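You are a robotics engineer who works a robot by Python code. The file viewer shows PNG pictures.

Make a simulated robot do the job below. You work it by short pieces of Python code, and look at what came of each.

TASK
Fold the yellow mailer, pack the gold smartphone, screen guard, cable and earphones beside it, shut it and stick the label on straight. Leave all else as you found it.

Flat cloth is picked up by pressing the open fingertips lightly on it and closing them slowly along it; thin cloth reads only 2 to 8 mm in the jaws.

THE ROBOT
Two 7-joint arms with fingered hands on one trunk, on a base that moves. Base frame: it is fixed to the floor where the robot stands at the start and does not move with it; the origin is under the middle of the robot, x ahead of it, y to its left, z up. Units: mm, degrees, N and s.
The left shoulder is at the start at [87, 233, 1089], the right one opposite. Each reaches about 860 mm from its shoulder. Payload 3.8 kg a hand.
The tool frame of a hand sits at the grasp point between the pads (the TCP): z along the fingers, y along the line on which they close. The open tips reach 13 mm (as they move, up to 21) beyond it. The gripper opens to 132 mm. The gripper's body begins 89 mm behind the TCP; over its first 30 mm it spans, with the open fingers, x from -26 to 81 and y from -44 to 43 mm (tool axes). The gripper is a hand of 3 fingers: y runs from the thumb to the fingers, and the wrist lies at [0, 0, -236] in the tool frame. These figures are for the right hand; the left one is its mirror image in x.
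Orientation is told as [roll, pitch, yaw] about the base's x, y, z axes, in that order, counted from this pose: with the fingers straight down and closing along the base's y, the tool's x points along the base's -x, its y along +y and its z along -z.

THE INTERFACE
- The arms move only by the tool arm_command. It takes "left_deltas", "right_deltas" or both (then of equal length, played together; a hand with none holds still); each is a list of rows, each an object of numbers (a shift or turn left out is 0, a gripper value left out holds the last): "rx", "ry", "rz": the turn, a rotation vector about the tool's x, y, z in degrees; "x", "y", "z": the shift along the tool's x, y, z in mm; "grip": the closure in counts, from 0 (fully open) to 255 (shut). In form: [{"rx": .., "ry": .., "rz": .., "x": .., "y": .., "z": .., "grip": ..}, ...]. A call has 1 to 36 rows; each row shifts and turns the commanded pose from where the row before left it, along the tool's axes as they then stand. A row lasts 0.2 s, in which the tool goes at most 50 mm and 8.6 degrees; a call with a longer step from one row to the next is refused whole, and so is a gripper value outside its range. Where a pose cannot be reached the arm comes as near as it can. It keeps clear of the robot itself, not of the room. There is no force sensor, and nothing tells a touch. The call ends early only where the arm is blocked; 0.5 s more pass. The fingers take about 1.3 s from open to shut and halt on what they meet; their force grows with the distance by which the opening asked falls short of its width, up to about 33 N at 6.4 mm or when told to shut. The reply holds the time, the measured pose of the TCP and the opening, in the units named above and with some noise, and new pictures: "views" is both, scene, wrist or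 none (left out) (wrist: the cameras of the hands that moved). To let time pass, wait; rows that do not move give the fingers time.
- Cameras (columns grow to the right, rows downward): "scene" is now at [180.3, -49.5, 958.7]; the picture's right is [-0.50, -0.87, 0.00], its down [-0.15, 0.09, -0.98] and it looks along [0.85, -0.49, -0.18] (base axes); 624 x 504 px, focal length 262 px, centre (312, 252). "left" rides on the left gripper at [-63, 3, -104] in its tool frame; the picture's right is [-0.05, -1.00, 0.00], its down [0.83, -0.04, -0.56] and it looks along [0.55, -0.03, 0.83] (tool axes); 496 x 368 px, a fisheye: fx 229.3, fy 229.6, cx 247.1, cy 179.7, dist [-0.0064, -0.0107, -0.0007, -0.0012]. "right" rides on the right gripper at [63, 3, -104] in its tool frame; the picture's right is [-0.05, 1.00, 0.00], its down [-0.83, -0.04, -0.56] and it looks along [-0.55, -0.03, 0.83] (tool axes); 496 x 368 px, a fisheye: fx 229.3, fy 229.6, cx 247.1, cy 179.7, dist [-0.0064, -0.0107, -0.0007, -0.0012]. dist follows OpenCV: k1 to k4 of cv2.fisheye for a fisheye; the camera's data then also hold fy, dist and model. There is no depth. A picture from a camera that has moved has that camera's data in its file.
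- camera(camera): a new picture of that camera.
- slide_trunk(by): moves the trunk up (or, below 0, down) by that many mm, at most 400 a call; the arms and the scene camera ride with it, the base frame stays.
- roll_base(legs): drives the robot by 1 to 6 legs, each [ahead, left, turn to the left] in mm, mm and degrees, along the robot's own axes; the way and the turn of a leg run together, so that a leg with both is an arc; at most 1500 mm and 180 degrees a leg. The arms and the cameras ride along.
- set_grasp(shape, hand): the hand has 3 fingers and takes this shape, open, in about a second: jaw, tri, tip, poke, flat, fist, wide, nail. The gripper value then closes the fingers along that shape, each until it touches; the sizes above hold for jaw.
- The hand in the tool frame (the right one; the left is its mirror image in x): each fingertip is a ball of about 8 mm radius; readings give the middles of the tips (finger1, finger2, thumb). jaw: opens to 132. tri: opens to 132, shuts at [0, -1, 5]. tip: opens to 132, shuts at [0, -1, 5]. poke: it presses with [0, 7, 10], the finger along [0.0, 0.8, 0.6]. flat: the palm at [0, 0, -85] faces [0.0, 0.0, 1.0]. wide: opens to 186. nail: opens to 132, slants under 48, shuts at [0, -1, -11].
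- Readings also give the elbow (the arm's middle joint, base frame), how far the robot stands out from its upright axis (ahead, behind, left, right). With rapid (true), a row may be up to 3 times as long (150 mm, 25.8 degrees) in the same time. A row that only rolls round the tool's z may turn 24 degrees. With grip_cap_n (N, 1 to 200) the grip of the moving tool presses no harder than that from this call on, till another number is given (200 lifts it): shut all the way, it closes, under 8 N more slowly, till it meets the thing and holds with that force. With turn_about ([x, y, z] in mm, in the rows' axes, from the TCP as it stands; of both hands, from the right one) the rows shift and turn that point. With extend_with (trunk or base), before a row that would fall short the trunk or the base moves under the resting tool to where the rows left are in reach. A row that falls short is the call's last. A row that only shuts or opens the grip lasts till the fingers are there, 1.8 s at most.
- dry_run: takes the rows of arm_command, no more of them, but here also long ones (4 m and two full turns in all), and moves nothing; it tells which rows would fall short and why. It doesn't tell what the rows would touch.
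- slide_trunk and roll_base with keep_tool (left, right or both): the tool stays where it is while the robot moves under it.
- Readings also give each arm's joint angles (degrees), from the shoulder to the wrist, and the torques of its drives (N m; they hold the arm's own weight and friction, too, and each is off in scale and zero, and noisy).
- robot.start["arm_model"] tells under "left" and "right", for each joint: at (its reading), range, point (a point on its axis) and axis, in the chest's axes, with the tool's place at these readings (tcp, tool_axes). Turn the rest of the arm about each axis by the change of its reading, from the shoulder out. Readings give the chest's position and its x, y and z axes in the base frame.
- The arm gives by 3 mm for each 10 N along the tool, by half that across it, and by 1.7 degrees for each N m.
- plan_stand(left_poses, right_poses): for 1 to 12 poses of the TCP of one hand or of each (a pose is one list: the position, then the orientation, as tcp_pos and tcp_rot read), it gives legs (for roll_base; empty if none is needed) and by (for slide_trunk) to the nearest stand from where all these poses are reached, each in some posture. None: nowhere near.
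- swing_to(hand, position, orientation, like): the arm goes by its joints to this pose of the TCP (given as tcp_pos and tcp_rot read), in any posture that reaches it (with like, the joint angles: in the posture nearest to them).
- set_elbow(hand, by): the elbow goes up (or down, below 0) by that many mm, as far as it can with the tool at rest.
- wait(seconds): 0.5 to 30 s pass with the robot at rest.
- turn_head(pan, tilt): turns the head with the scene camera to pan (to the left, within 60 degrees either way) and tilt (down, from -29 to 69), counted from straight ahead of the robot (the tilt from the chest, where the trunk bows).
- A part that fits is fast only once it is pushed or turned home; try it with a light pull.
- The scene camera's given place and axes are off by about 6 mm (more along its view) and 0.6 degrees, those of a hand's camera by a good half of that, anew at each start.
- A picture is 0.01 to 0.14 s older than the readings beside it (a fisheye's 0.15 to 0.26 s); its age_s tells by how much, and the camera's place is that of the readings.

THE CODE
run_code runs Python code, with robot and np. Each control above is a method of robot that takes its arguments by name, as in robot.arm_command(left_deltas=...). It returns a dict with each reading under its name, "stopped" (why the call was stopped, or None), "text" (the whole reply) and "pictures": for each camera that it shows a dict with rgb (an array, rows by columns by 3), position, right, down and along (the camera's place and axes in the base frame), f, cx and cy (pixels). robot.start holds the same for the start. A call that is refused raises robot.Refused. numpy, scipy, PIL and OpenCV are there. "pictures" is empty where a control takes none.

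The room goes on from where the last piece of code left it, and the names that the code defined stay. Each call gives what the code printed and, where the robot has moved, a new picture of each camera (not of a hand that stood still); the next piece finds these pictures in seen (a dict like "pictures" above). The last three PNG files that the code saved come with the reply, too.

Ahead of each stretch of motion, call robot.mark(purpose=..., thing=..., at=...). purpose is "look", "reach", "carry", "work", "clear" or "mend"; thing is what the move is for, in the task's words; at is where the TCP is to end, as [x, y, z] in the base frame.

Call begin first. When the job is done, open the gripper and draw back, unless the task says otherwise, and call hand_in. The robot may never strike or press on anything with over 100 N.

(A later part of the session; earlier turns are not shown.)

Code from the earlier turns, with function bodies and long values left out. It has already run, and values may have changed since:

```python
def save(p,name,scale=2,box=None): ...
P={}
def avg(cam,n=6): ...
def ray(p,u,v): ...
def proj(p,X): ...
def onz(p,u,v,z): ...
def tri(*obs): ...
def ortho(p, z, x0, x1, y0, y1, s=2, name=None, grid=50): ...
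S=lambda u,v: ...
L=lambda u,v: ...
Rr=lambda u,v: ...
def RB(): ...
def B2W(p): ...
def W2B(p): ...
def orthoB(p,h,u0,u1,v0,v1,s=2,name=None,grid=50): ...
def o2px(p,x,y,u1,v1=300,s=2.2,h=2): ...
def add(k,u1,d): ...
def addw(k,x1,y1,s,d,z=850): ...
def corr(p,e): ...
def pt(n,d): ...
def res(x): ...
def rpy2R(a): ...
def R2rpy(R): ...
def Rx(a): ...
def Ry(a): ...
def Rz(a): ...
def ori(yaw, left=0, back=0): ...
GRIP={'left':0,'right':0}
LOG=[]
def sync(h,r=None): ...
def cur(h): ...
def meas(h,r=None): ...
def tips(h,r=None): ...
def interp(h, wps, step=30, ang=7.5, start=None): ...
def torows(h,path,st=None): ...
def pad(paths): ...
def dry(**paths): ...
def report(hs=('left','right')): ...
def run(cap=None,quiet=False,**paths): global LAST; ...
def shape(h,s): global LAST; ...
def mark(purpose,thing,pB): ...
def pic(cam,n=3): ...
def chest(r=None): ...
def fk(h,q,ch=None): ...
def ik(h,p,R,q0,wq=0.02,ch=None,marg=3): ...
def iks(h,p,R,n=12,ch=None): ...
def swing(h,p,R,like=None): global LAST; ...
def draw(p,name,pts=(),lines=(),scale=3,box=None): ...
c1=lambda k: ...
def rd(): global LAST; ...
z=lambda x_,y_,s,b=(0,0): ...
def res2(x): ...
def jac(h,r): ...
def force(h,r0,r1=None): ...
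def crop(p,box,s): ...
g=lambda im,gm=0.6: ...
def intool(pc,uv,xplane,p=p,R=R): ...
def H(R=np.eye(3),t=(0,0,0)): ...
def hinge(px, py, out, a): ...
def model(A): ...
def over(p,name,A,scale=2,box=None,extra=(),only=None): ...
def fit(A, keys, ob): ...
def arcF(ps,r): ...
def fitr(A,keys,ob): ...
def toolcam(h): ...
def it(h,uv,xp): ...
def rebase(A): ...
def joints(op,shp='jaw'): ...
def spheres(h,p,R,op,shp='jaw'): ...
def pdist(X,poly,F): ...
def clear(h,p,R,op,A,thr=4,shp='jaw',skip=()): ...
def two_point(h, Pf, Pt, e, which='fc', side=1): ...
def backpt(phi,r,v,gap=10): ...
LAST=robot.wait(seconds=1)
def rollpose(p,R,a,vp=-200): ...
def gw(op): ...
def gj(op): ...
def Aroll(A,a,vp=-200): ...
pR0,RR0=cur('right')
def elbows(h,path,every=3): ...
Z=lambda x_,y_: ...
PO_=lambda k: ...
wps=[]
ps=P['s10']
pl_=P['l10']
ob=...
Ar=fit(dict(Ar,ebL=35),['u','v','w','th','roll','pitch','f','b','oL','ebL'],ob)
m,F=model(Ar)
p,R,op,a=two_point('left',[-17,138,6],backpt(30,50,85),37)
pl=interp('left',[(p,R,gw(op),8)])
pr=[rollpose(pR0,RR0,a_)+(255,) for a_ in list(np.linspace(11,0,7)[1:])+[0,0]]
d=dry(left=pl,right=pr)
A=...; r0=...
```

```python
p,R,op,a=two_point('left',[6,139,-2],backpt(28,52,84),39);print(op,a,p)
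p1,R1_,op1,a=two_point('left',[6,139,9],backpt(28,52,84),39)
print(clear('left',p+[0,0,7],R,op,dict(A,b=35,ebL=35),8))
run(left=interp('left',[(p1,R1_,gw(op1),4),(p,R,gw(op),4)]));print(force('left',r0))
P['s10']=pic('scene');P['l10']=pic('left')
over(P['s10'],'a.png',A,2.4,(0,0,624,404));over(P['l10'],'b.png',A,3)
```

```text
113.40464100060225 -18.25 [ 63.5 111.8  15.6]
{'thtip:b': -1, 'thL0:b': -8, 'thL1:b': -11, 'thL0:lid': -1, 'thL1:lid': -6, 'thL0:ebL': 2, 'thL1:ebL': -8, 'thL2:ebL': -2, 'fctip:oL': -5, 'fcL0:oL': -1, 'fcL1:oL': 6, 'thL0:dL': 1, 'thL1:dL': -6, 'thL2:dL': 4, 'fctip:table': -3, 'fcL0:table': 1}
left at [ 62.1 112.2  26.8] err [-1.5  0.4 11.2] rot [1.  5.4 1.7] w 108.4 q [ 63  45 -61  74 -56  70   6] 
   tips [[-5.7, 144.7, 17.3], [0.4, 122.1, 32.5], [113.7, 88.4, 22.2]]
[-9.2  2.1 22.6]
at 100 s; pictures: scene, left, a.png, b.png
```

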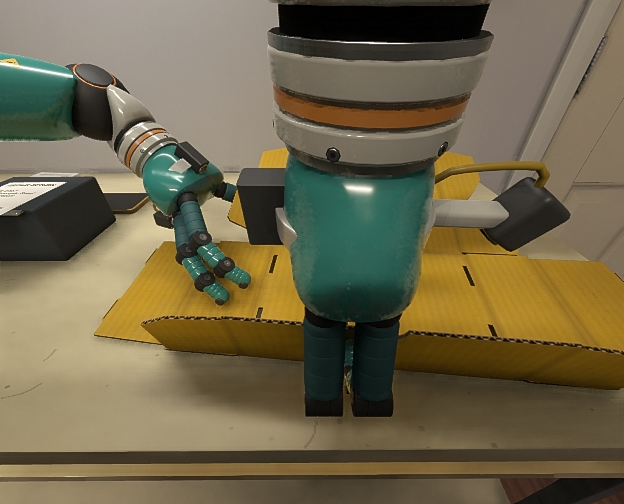

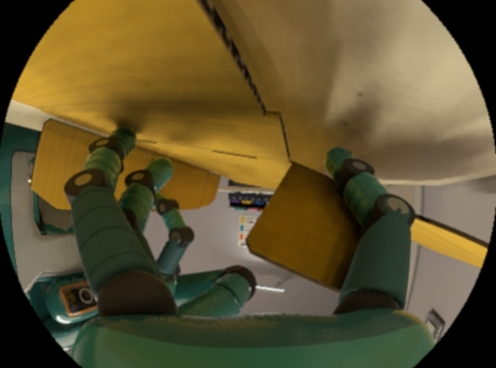

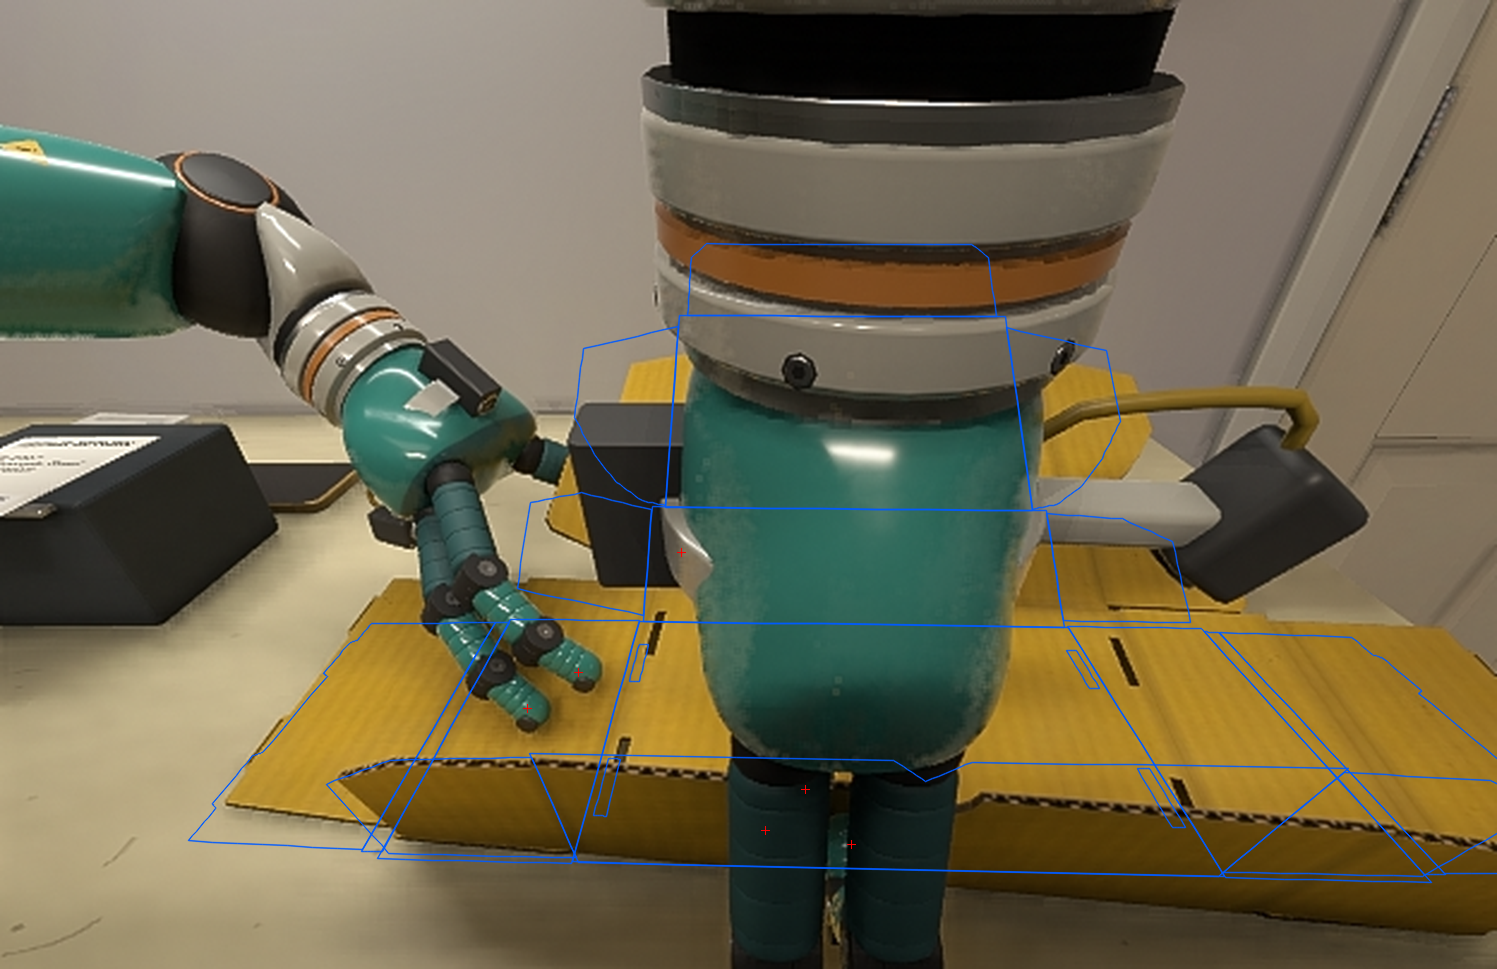

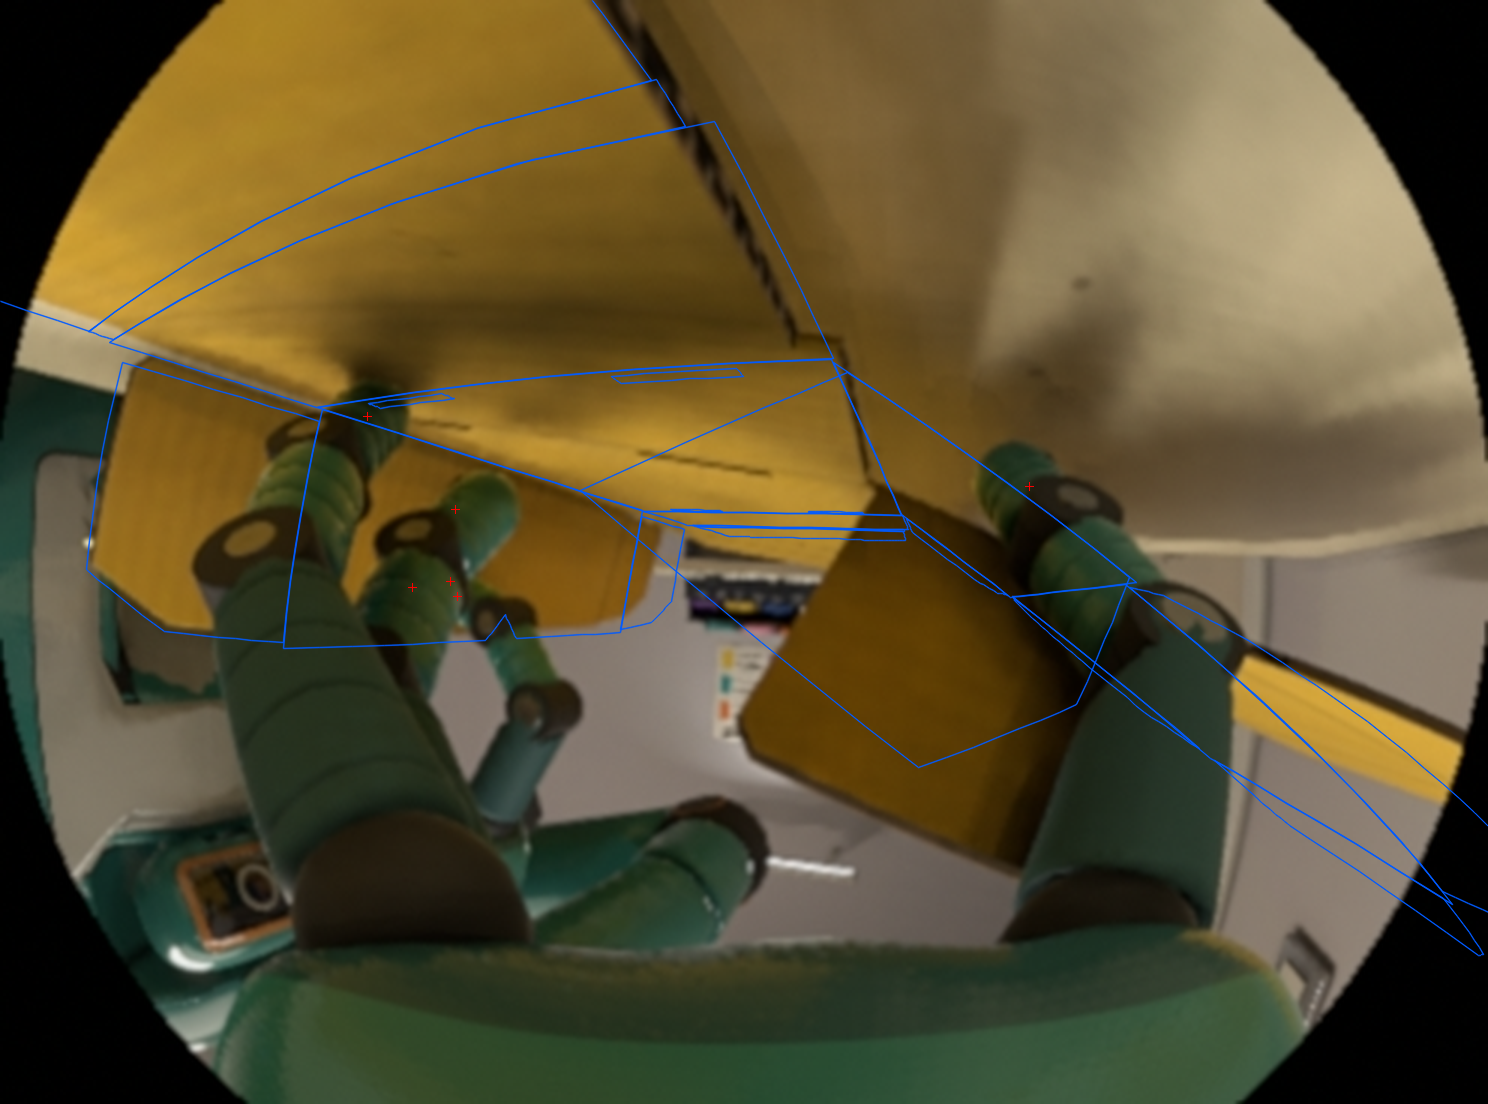

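```python
ps=P['s10'];pl_=P['l10'];Z=lambda x_,y_:z(x_,y_,2.4,(0,0))
ob=[(ps,'iL',(66.7,66.4),Z(226,802)),(ps,'iL',(66.7,-66.4),Z(394,578)),(ps,'oL',(70.5,72),Z(395,840)),(ps,'oL',(0,72),Z(578,850)),(ps,'efL',(67.5,51),Z(338,776)),(ps,'base',(38,109.7),Z(655,633)),(ps,'base',(38,-109.7),Z(1125,661)),(ps,'base',(-24,-109.7),Z(1176,779)),(ps,'iR',(66.7,66.4),Z(1446,629)),(ps,'dL',(60,-113),Z(631,364)),(ps,'dR',(60,113),Z(1133,375)),(ps,'oR',(0,-72),Z(1250,915)),(ps,'f',(69.7,11),Z(982,795)),(ps,'ebL',(67.5,-3.5),Z(545,522)),
(pl_,'oL',(70.5,-72),z(842,340,3)),(pl_,'oL',(0,-72),z(872,482,3)),(pl_,'ebL',(67.5,-3.5),z(730,745,3)),(pl_,'base',(38,109.7),z(705,462,3)),(pl_,'efL',(67.5,51),z(95,572,3))]
Ar=fit(dict(A,pitch=-8,w=10,b=10,ebL=35,th=-6),['u','v','w','th','roll','pitch','f','b','oL','ebL','lid','sL','oR'],ob)
m,F=model(Ar);print(m['b'],m['base'],m['oL']);print((np.linalg.inv(F['b'])@np.r_[tips('left')[2],1]))
over(ps,'a.png',Ar,2.4,(0,0,624,404));over(pl_,'b.png',Ar,3)
p,R=meas('left');print(clear('left',p,R,108,Ar,5))
```

```text
{'u': -4.2, 'v': -9.3, 'w': 11.1, 'th': -6.5, 'roll': -0.1, 'pitch': -8.3, 'f': 84.2, 'b': 12.6, 'oL': -1.6, 'ebL': 41.0, 'lid': 1.0, 'sL': 2.2, 'oR': 1.8} res [ 0.  -0.3  0.8 -0.1  1.4 -3.2  0.2 -1.3  0.  -2.7  0.5 -0.9 -0.2 -0.4  0.   0.5 -0.2 -0.2  0.9 -0.3  0.6  0.4 -0.3 -2.3 -0.4  0.4  0.1 -1.  -2.1 -0.2 -3.9
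  0.  -0.1 -0.3 -0.3 -0.2 -0.3 -1. ]
[[  53.3 -129.8   23.6]
 [ 118.1 -137.1   48.4]
 [ 143.5   88.1   48.2]
 [  78.8   95.4   23.3]
 [  53.3 -129.8   23.6]] [[ -87.5 -116.1    3. ]
 [  53.1 -132.    23.6]
 [  79.1   97.5   23.3]
 [ -61.5  113.4    2.7]
 [ -87.5 -116.1    3. ]] [[ 79.6  97.5  23.4]
 [ 87.8 167.5  21.4]
 [-53.8 183.5   0.6]
 [-62.  113.5   2.6]
 [ 79.6  97.5  23.4]]
[ 32.7 110.3 -13.7   1. ]
{'thL0:b': 0, 'thL1:b': 1, 'thL0:ebL': -1, 'thL1:ebL': 0, 'thL2:ebL': 1, 'fctip:oL': -4, 'fcL0:oL': 0}
at 100 s; pictures: a.png, b.png
```

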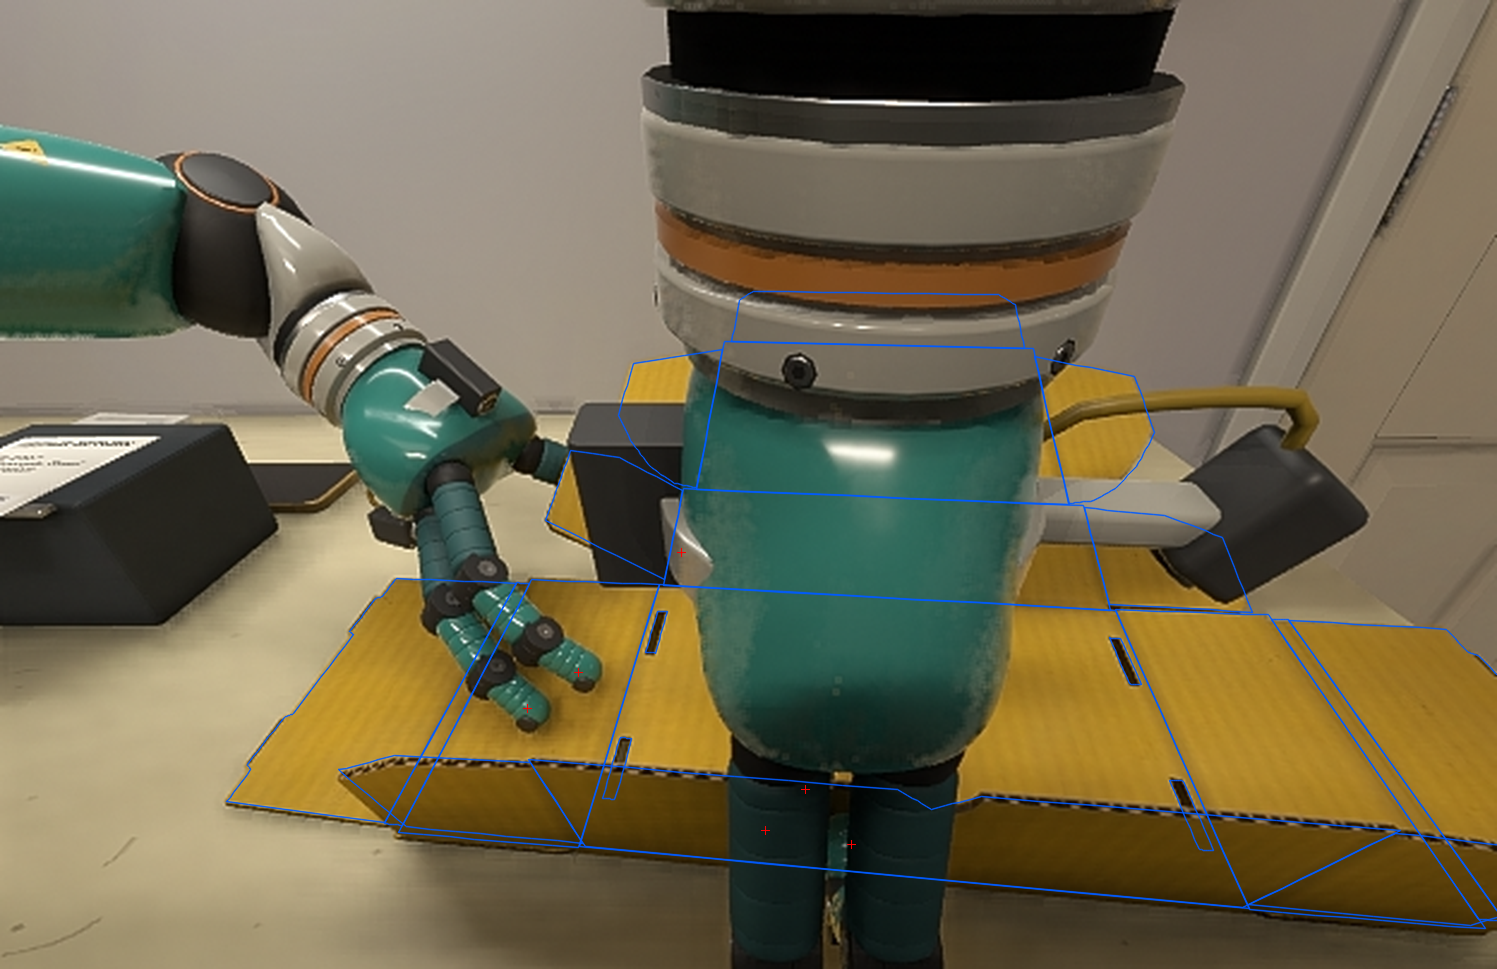

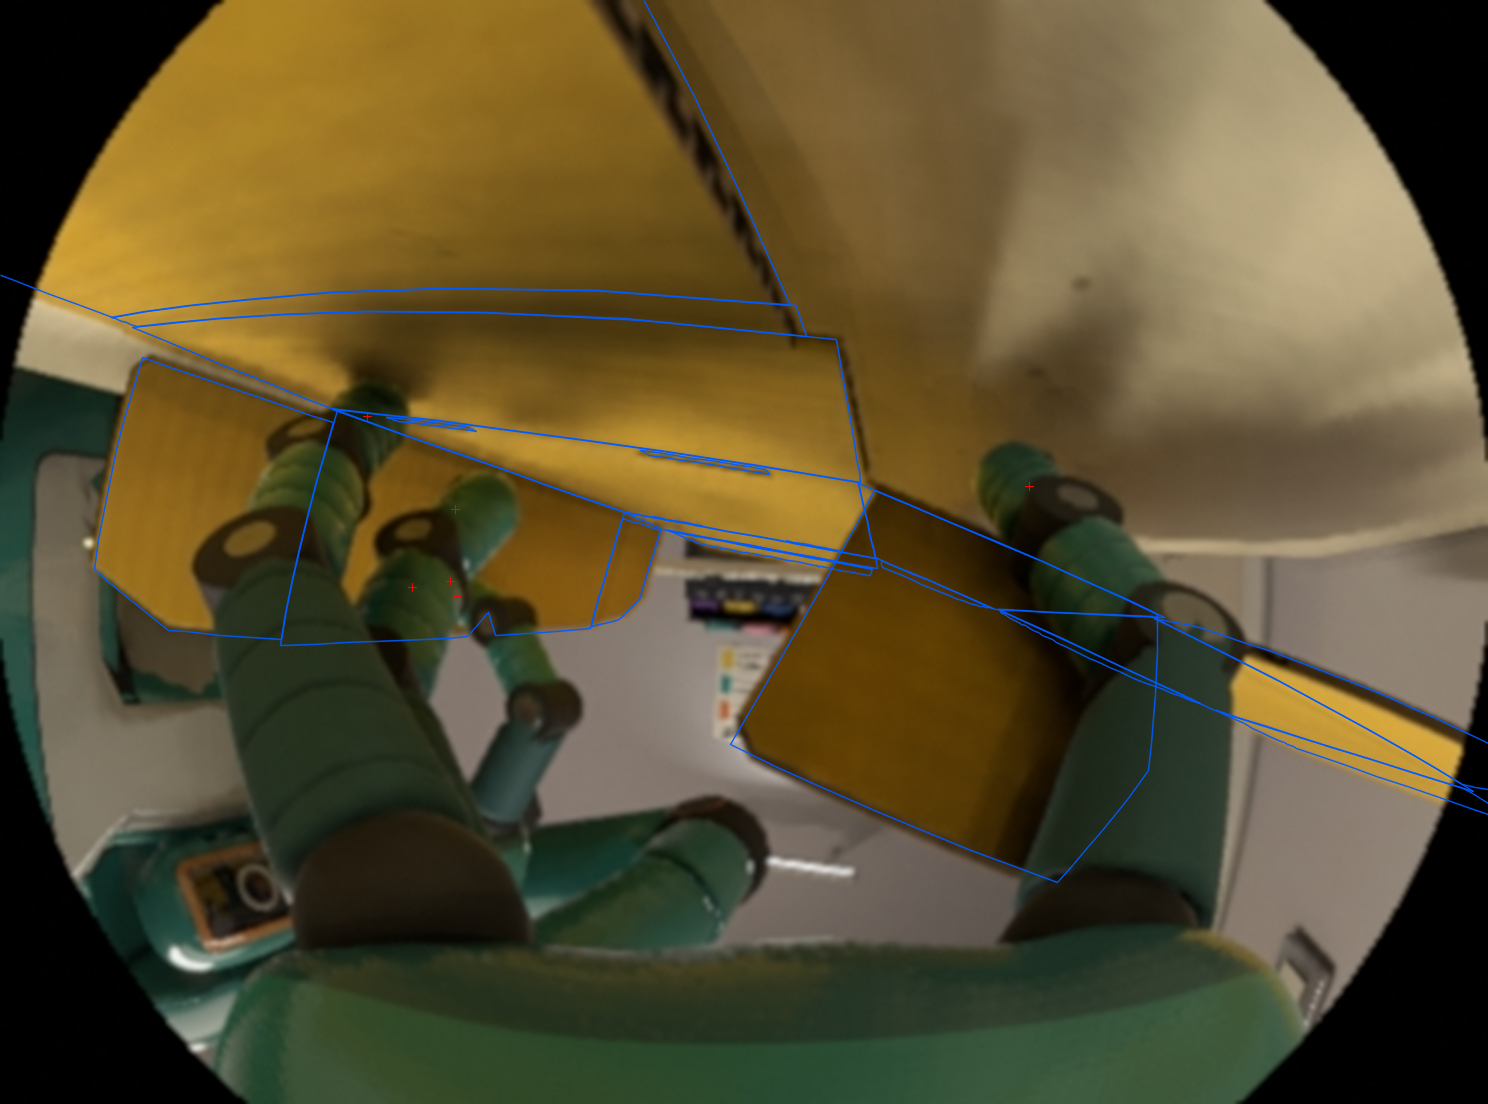

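```python
p,R,op,a=two_point('left',[-5,143,11],[132,81,11],35);print(op,a)
print(clear('left',p,R,op,dict(Ar,pitch=-2,w=2.5,b=22),3))
Af=dict(Ar,u=-3.5,v=-9.5,w=0,pitch=0,roll=0,f=74,b=25,oL=0,oR=0,sL=0,lid=0)
Fb=model(Af)[1]['base'];pin=(Fb@[28,45,0,1])[:3];Rpin=Rz(-6.5)@ori(90,0,13);print(pin)
tc=lambda w_:np.r_[pin[:2],w_]+12*Rpin[:,2]
pl=interp('left',[(p,R,gw(op),5)])
pr=interp('right',[(pR0,RR0,255,4),(pR0,RR0,200,2),([-76,35,82],RR0,200,3),([-30,34,86],Rpin,245,2),(tc(60),Rpin,245,3),(tc(25),Rpin,245,3),(tc(3),Rpin,245,4)])
for p_,R_,g_ in pr[6:]: print(p_,clear('right',p_,R_,132*(1-g_/255),Af,3,'nail'))
d=dry(left=pl,right=pr)
```

```text
133.8966310495336 -24.25
{'thL0:b': 0, 'thL1:b': 1, 'thL0:ebL': 0, 'thL1:ebL': 0, 'thL2:ebL': 2, 'fctip:oL': 0, 'thtip:table': 3}
[29.4 32.1  2. ]
[-77.1  35.   53.1] {'fctip:f': 1}
[-76.6  35.   67.5] {'fctip:f': 2}
[-76.  35.  82.] {}
[-53.   34.5  84. ] {}
[-30.  34.  86.] {}
[-9.3 33.3 73.4] {}
[11.4 32.5 60.9] {}
[32.1 31.8 48.3] {}
[32.1 31.8 36.6] {}
[32.1 31.8 25. ] {}
[32.1 31.8 13.3] {}
[32.1 31.8  7.8] {}
[32.1 31.8  2.3] {'fctip:base': 2, 'fcL0:base': 2, 'fcL1:base': 2, 'fbtip:base': 2, 'fbL0:base': 2, 'fbL1:base': 2}
[32.1 31.8 -3.2] {'fctip:base': -4, 'fcL0:base': -4, 'fcL1:base': -4, 'fbtip:base': -4, 'fbL0:base': -4, 'fbL1:base': -4, 'thtip:base': 1, 'fctip:table': -2, 'fcL0:table': -2, 'fcL1:table': -2, 'fbtip:table': -2, 'fbL0:table': -2, 'fbL1:table': -2, 'thtip:table': 3}
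[32.1 31.8 -8.7] {'fctip:base': -9, 'fcL0:base': -9, 'fcL1:base': -9, 'fbtip:base': -9, 'fbL0:base': -9, 'fbL1:base': -9, 'thtip:base': -5, 'thL0:base': -1, 'fctip:table': -7, 'fcL0:table': -7, 'fcL1:table': -7, 'fbtip:table': -7, 'fbL0:table': -7, 'fbL1:table': -7, 'thtip:table': -3, 'thL0:table': 1}
every row is in reach
left fingertips at the last pose, as now bent (base frame): [[592.0, -212.0, 863.0], [602.0, -233.0, 878.0], [717.0, -254.0, 861.0]]
right fingertips at the last pose, as now bent (base frame): [[631.0, -333.0, 849.0], [631.0, -309.0, 851.0], [645.0, -321.0, 855.0]]
at 100 s; pictures: scene
```

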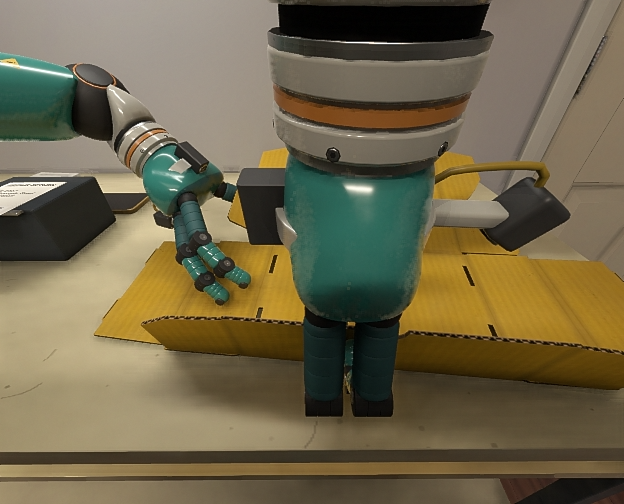

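```python
mark('mend','pin the base of the yellow mailer',pr[-1][0])
run(left=pl,right=pr[:12]);r0=LAST
run(right=pr[12:]);print(force('right',r0))
P['s10']=pic('scene');P['l10']=pic('left')
over(P['s10'],'a.png',Af,2.4,(0,0,624,404));over(P['l10'],'b.png',Af,3)
```

```text
left at [ 64.5 112.   21.4] err [0.6 0.  3. ] rot [0.1 0.8 0.4] w 133.6 q [ 63  42 -61  67 -53  75   3] 
   tips [[-5.3, 143.3, 16.1], [-8.6, 128.8, 34.5], [132.6, 81.4, 12.6]]
right at [-7.9 34.  74.4] err [1.4 0.8 1. ] rot [-0.  -0.4  0. ] w 4.9 q [  81   34  -70  115 -112   96  100] 
   tips [[-21.9, 23.7, 82.9], [-18.9, 46.9, 83.0], [0.5, 32.7, 88.9]]
right at [33.4 32.3  2.1] err [ 1.3  0.6 10.8] rot [0.4 0.5 0.2] w 5.8 q [  77   32  -75  102 -118   86   92] 
   tips [[21.1, 21.2, 12.0], [24.3, 45.6, 12.4], [42.0, 30.9, 16.4]]
[-5.7 -5.4 24.5]
at 105 s; pictures: scene, right, left, a.png, b.png
```

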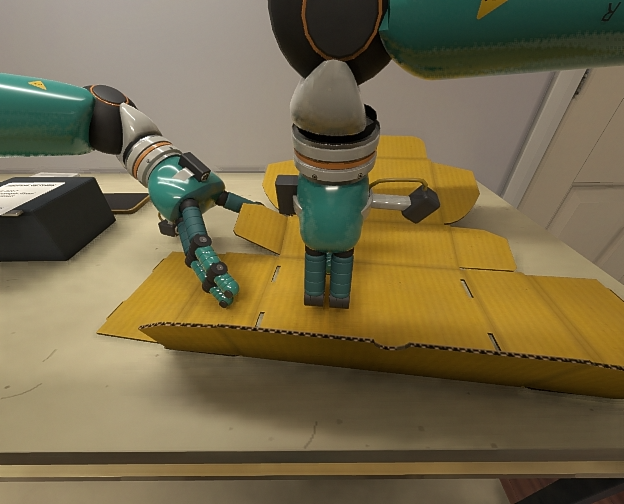

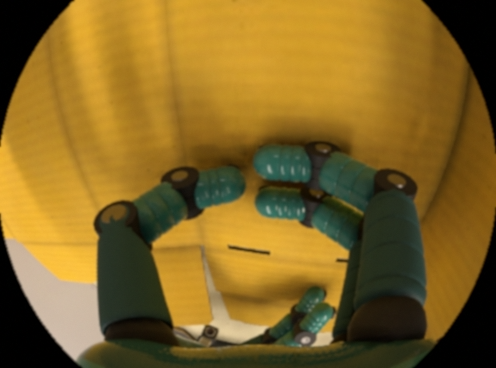

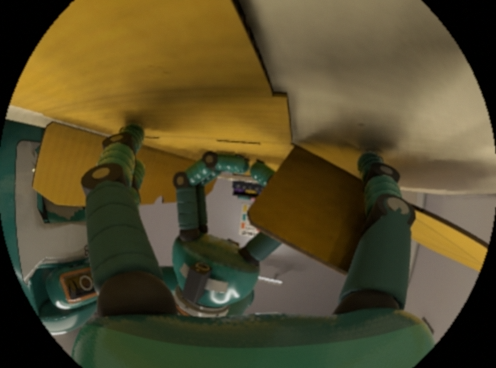

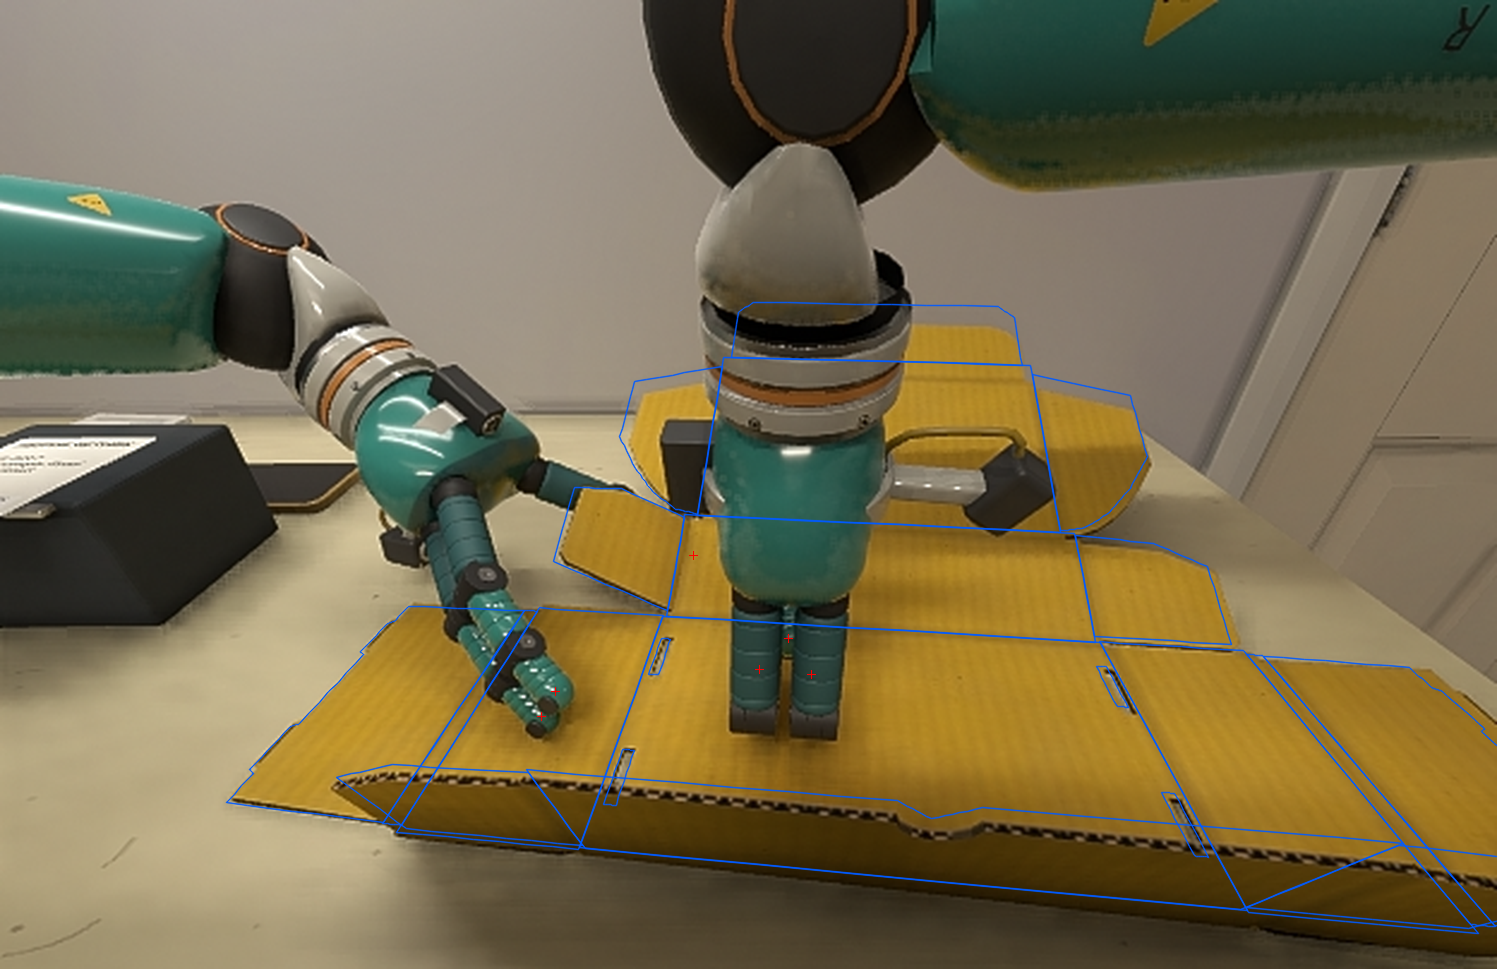

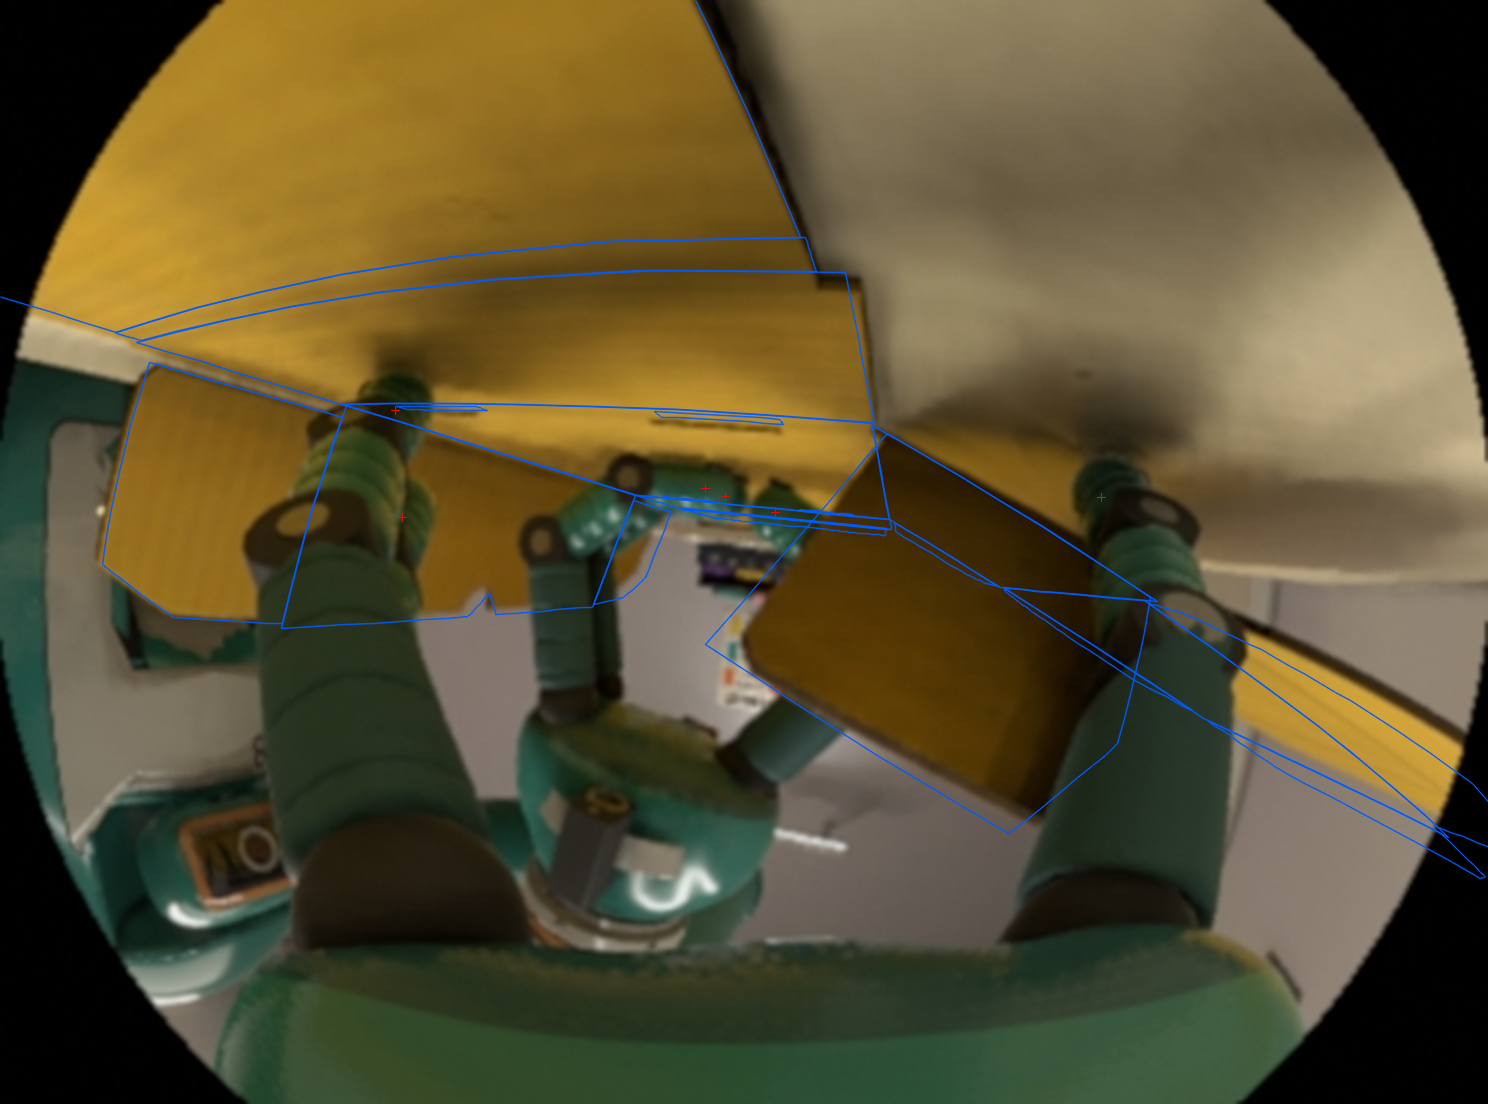

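```python
ps=P['s10']
ob=[(ps,'iL',(66.7,66.4),Z(229,798)),(ps,'iL',(66.7,-66.4),Z(409,605)),(ps,'oL',(70.5,72),Z(397,831)),(ps,'oL',(0,72),Z(581,848)),(ps,'efL',(67.5,51),Z(333,786)),(ps,'base',(38,109.7),Z(661,656)),(ps,'base',(38,-109.7),Z(1122,691)),(ps,'iR',(66.7,66.4),Z(1418,669)),(ps,'oR',(0,-72),Z(1250,925)),(ps,'f',(69.7,11),Z(985,824)),(ps,'ebR',(67.5,3.5),Z(1240,647)),(ps,'dR',(60,113),Z(1137,408)),(ps,'b',(69.7,-113.3),Z(1082,540))]
A=fit(Af,['u','v','th','f','b','lid'],ob);A=rebase(A);print(tips('left'),tips('right'))
wps=[]
for phi,r_,vt,e in[(32,55,97,35),(45,55,95,35),(60,55,95,35),(75,55,95,35)]:
    p,R,op,a=two_point('left',[-10,148,14],backpt(phi,r_,vt,12),e);wps.append((p,R,gw(op),3));print(phi,round(op),a,clear('left',p,R,op,dict(A,b=phi,ebL=20),2))
pl=interp('left',wps);d=dry(left=pl)
print(clear('right',*meas('right'),5,dict(A,b=80),10,'nail'))
if not any('short' in k for k in d):
    mark('work','fold up the back wall of the yellow mailer',wps[-1][0]);r0=LAST
    run(left=pl);print(force('left',r0))
    P['s10']=pic('scene');P['l10']=pic('left');A.update(b=75,ebL=20)
    over(P['s10'],'a.png',A,2.4,(0,0,624,404));over(P['l10'],'b.png',A,3)
```

```text
{'u': -5.4, 'v': -10.4, 'th': -7.1, 'f': 71.5, 'b': 22.7, 'lid': -0.2} res [-0.   0.7  1.5 -0.2  0.3 -0.1 -0.9  0.8  0.2 -1.3  0.6  0.2 -2.  -0.3  1.1  2.1  1.6 -1.7 -0.2  0.6 -0.4  1.  -1.6 -0.6 -1.3 -0.7]
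[[-17.1 150.   10.9]
 [-21.6 137.8  31.6]
 [122.4 109.5  10.9]] [[22.4 34.7 12. ]
 [22.6 59.3 12.4]
 [41.9 46.9 16.4]]
32 128 -18.75 {'thL0:b': -5, 'thL1:b': -8, 'thL0:lid': 0, 'thL1:lid': -1, 'thL0:ebL': -3, 'thL1:ebL': -10, 'thL2:ebL': -4, 'thL0:dL': 0, 'thL1:dL': -5}
45 124 -17.0 {'thL0:b': -3, 'thL1:b': -5, 'thL0:lid': 0, 'thL1:lid': -2, 'thL0:ebL': 0, 'thL1:ebL': -7, 'thL2:ebL': 0, 'thL0:dL': 0, 'thL1:dL': -7, 'thL2:dL': 0}
60 117 -14.75 {'thL0:b': 0, 'thL1:b': -2, 'thL0:lid': 1, 'thL1:lid': 0, 'thL1:ebL': -2, 'thL0:dL': 2, 'thL1:dL': -8, 'thL2:dL': -7}
75 109 -13.5 {'thL1:dL': -1, 'thL2:dL': -2}
every row is in reach
left fingertips at the last pose, as now bent (base frame): [[591.0, -216.0, 861.0], [579.0, -225.0, 880.0], [717.0, -274.0, 904.0]]
{'fctip:base': 1, 'fcL0:base': 2, 'fcL1:base': 2, 'fbtip:base': 2, 'fbL0:base': 2, 'fbL1:base': 2, 'thtip:base': 6, 'thL0:base': 9, 'thL1:b': 5, 'thL2:b': 5, 'thL2:lid': 8, 'fctip:table': 3, 'fcL0:table': 4, 'fcL1:table': 4, 'fbtip:table': 4, 'fbL0:table': 4, 'fbL1:table': 4, 'thtip:table': 8}
left at [ 42.1 123.2  40.4] err [-0.2  0.5 -0.2] rot [0.  0.2 0.4] w 104.4 q [ 60  45 -57  77 -56  70  -9] 
   tips [[-10.0, 147.8, 13.4], [-19.9, 136.1, 31.9], [105.0, 94.6, 55.3]]
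[-0.2 -1.   1.1]
at 108 s; pictures: scene, left, a.png, b.png
```

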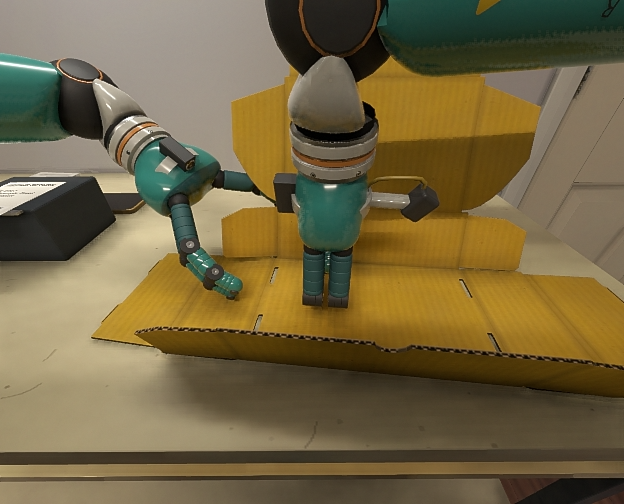

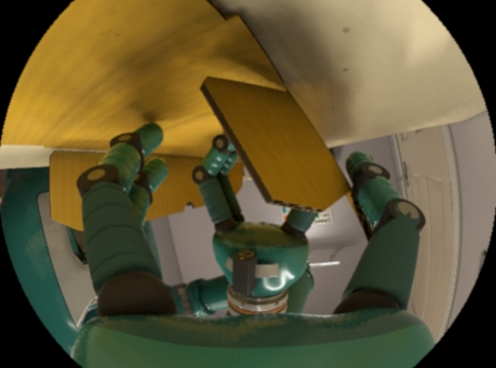

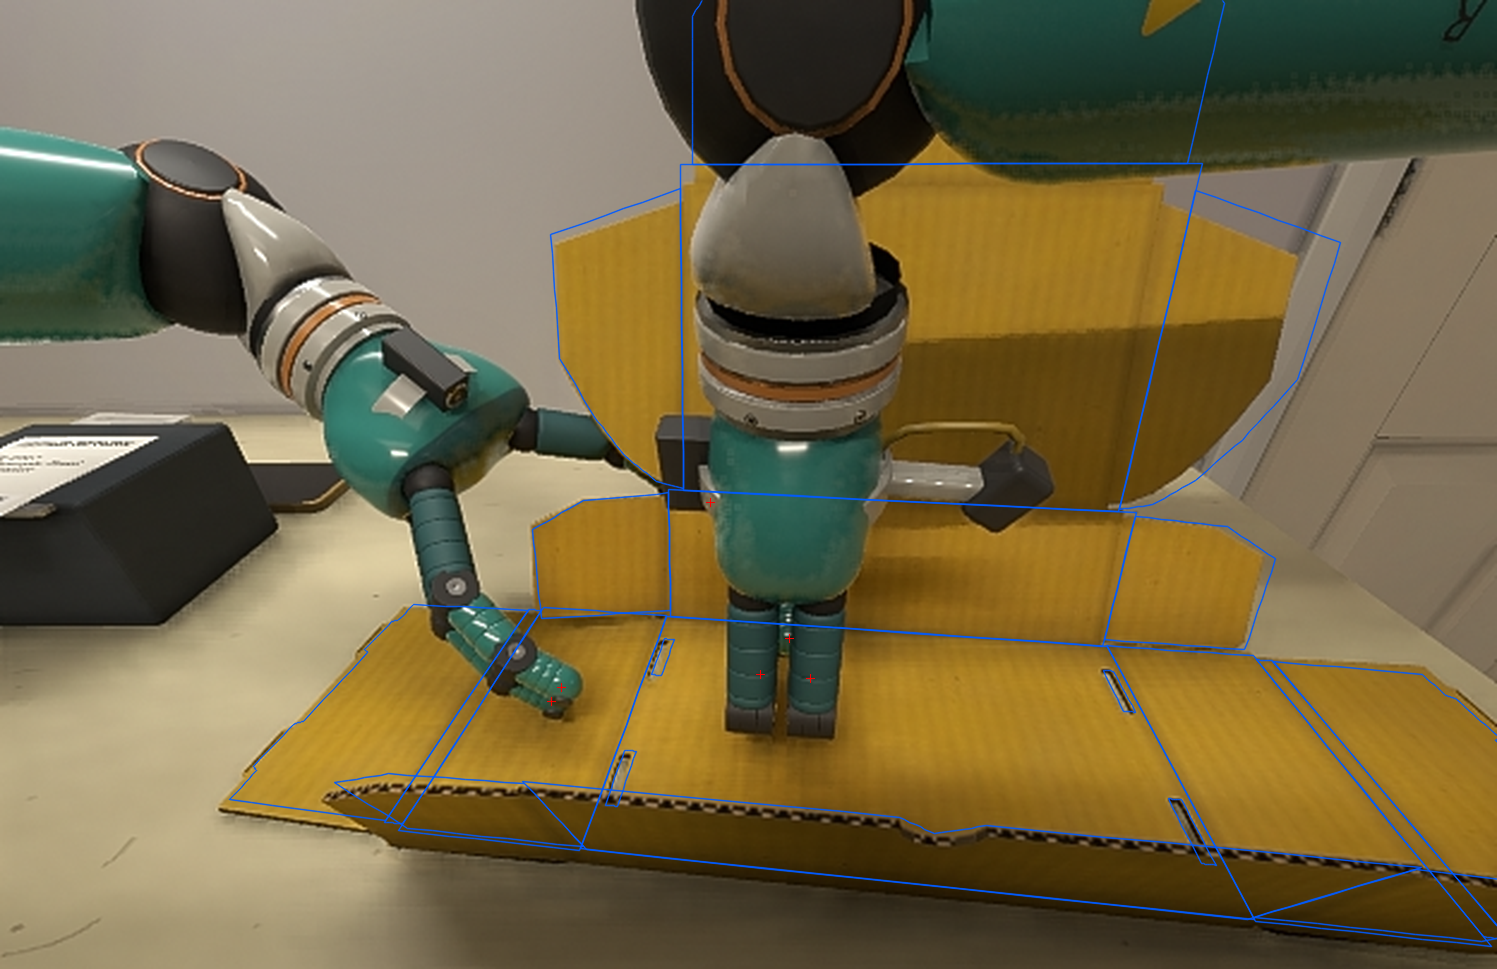

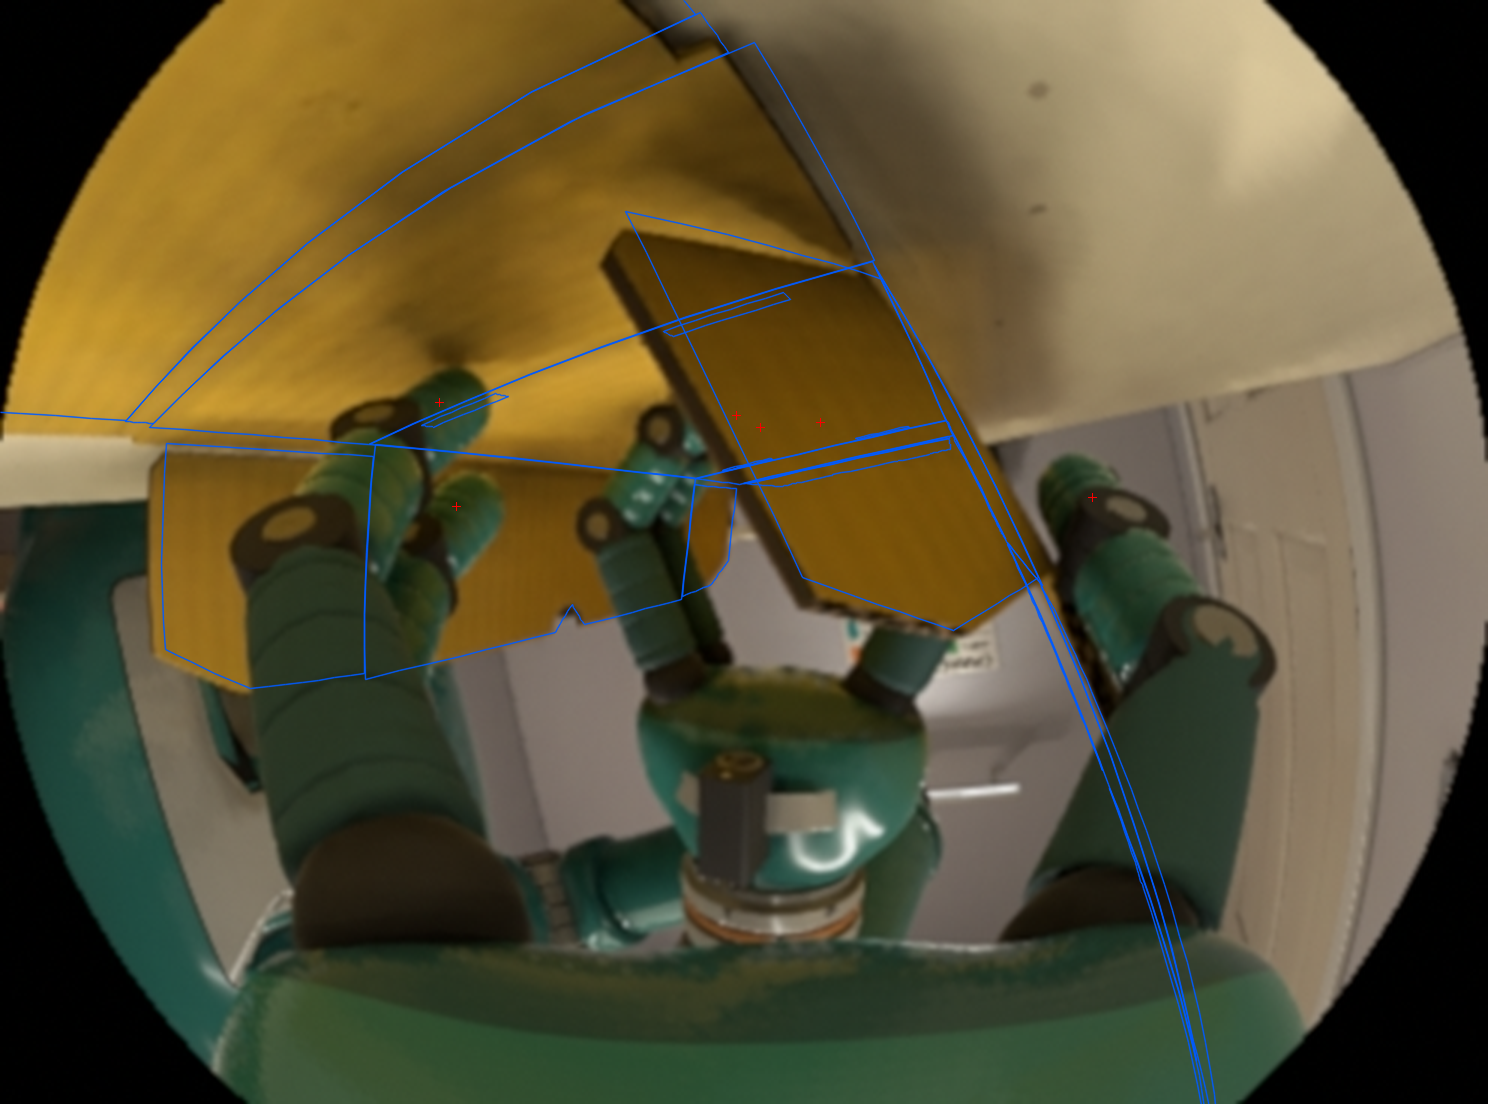

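```python
for r_ in LOG[-9:]: print(r_['left_width'],r_['left_fingertips'])
print(GRIP, LAST['left_joint torques'])
ps=P['s10']
A=fit(A,['u','v','th','b','lid','f','ebL'],[(ps,'iL',(66.7,66.4),Z(220,808)),(ps,'oL',(70.5,72),Z(392,845)),(ps,'base',(38,109.7),Z(657,660)),(ps,'base',(38,-109.7),Z(1119,691)),(ps,'iR',(66.7,66.4),Z(1425,668)),(ps,'f',(69.7,11),Z(985,830)),(ps,'ebR',(67.5,51),Z(1266,557)),(ps,'dR',(60,113),Z(1298,256)),(ps,'dL',(60,-113),Z(553,243)),(ps,'b',(69.7,-113.3),Z(1127,511)),(ps,'ebL',(67.5,-51),Z(532,521)),(P['l10'],'ebL',(67.5,-51),z(803,600,3))])
```

```text
185.7 [[-12.0, 101.9, -12.9], [12.1, 102.0, -13.4], [0.3, -102.4, -16.5]]
185.6 [[-11.7, 101.9, -11.6], [12.1, 102.0, -13.4], [0.4, -102.7, -15.7]]
131.1 [[-11.6, 73.9, 6.1], [12.2, 73.7, 6.0], [0.1, -74.2, 4.0]]
131.8 [[-10.8, 74.2, 4.6], [11.5, 75.1, 4.0], [0.1, -74.2, 4.0]]
131.8 [[-11.9, 75.9, 4.1], [11.6, 73.4, 5.1], [0.3, -73.7, 4.1]]
108.4 [[-12.7, 74.7, 1.0], [11.2, 61.3, 6.6], [-0.2, -56.8, 5.8]]
133.6 [[-11.4, 75.8, 3.4], [12.2, 75.1, 4.9], [-0.3, -75.0, 4.7]]
131.6 [[-12.0, 72.2, 6.2], [12.2, 75.1, 4.9], [-0.1, -72.6, 4.1]]
104.4 [[-12.5, 62.1, 5.6], [11.5, 62.5, 6.2], [0.6, -70.7, 2.5]]
{'left': 105.5402163526455, 'right': 245} [16.82, 5.88, 7.21, 2.56, 1.17, 0.07, -0.28]
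{'u': -2.7, 'v': 0.8, 'th': 0.4, 'b': 67.7, 'lid': 0.7, 'f': 72.3, 'ebL': 23.7} res [-0.3  0.2 -0.4 -2.3  1.   0.1 -0.7  0.7 -1.8  3.   0.7 -0.1 -0.6 -0.1  0.8 -0.3  3.9  1.6 -0.6  0.  -0.2  1.9 -0.  -0.1]
at 108 s; pictures: none, as the robot has not moved
```

```python
A=rebase(A)
def bpose(phi,wp=2,e=35,r_=55,vt=94,flex=7,pp=(-10,148)):
    Pf=np.array([pp[0],pp[1],wp]);Pt=backpt(phi,r_,vt,10);D=Pf-Pt;Pt=Pt+flex*D/np.linalg.norm(D)
    p,R,op,a=two_point('left',Pf,Pt,e);return p,R,gw(op)
pl=interp('left',[bpose(70)+(3,)])
pRc,RRc=cur('right')
pr=interp('right',[(pRc,RRc,245,3),([15,45,45],RRc,245,2),([-5,10,85],ori(90,-8,8),220,2),([-5,-110,85],ori(90,-32,0),120,4),([0,-235,55],ori(90,-55,0),0,4)])
for p_,R_,g_ in pr[3:]: print(p_,clear('right',p_,R_,132*(1-g_/255),A,6,'nail'))
d=dry(left=pl,right=pr);elbows('right',pr,6)
```

```text
[25.  45.3 18.2] {}
[15. 45. 45.] {}
[ 5.  27.5 65. ] {}
[-5. 10. 85.] {}
[ -5. -20.  85.] {}
[ -5. -50.  85.] {}
[ -5. -80.  85.] {}
[  -5. -110.   85.] {}
[  -3.8 -141.2   77.5] {'fctip:efR': 6}
[  -2.5 -172.5   70. ] {'fctip:efR': 4}
[  -1.2 -203.8   62.5] {}
[   0. -235.   55.] {}
every row is in reach
left fingertips at the last pose, as now bent (base frame): [[596.0, -219.0, 851.0], [585.0, -230.0, 870.0], [711.0, -268.0, 902.0]]
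right fingertips at the last pose, as now bent (base frame): [[603.0, -618.0, 902.0], [603.0, -604.0, 922.0], [625.0, -611.0, 912.0]]
0 [  76   31  -76  102 -120   86   92] 0.0 elbow [ -38. -251.  255.] wrist [-18.  45. 222.]
6 [  77   45  -64  119 -106   88   95] 0.0 elbow [ -45. -321.  294.] wrist [-38. -23. 317.]
12 [ 31  84 -37 115 -62  53  28] 0.0 elbow [-233. -517.  300.] wrist [  -2. -335.  241.]
14 [ 15  82 -26 101 -44  60   1] 0.0 elbow [-269. -526.  276.] wrist [   0. -429.  190.]
at 108 s; pictures: scene
```

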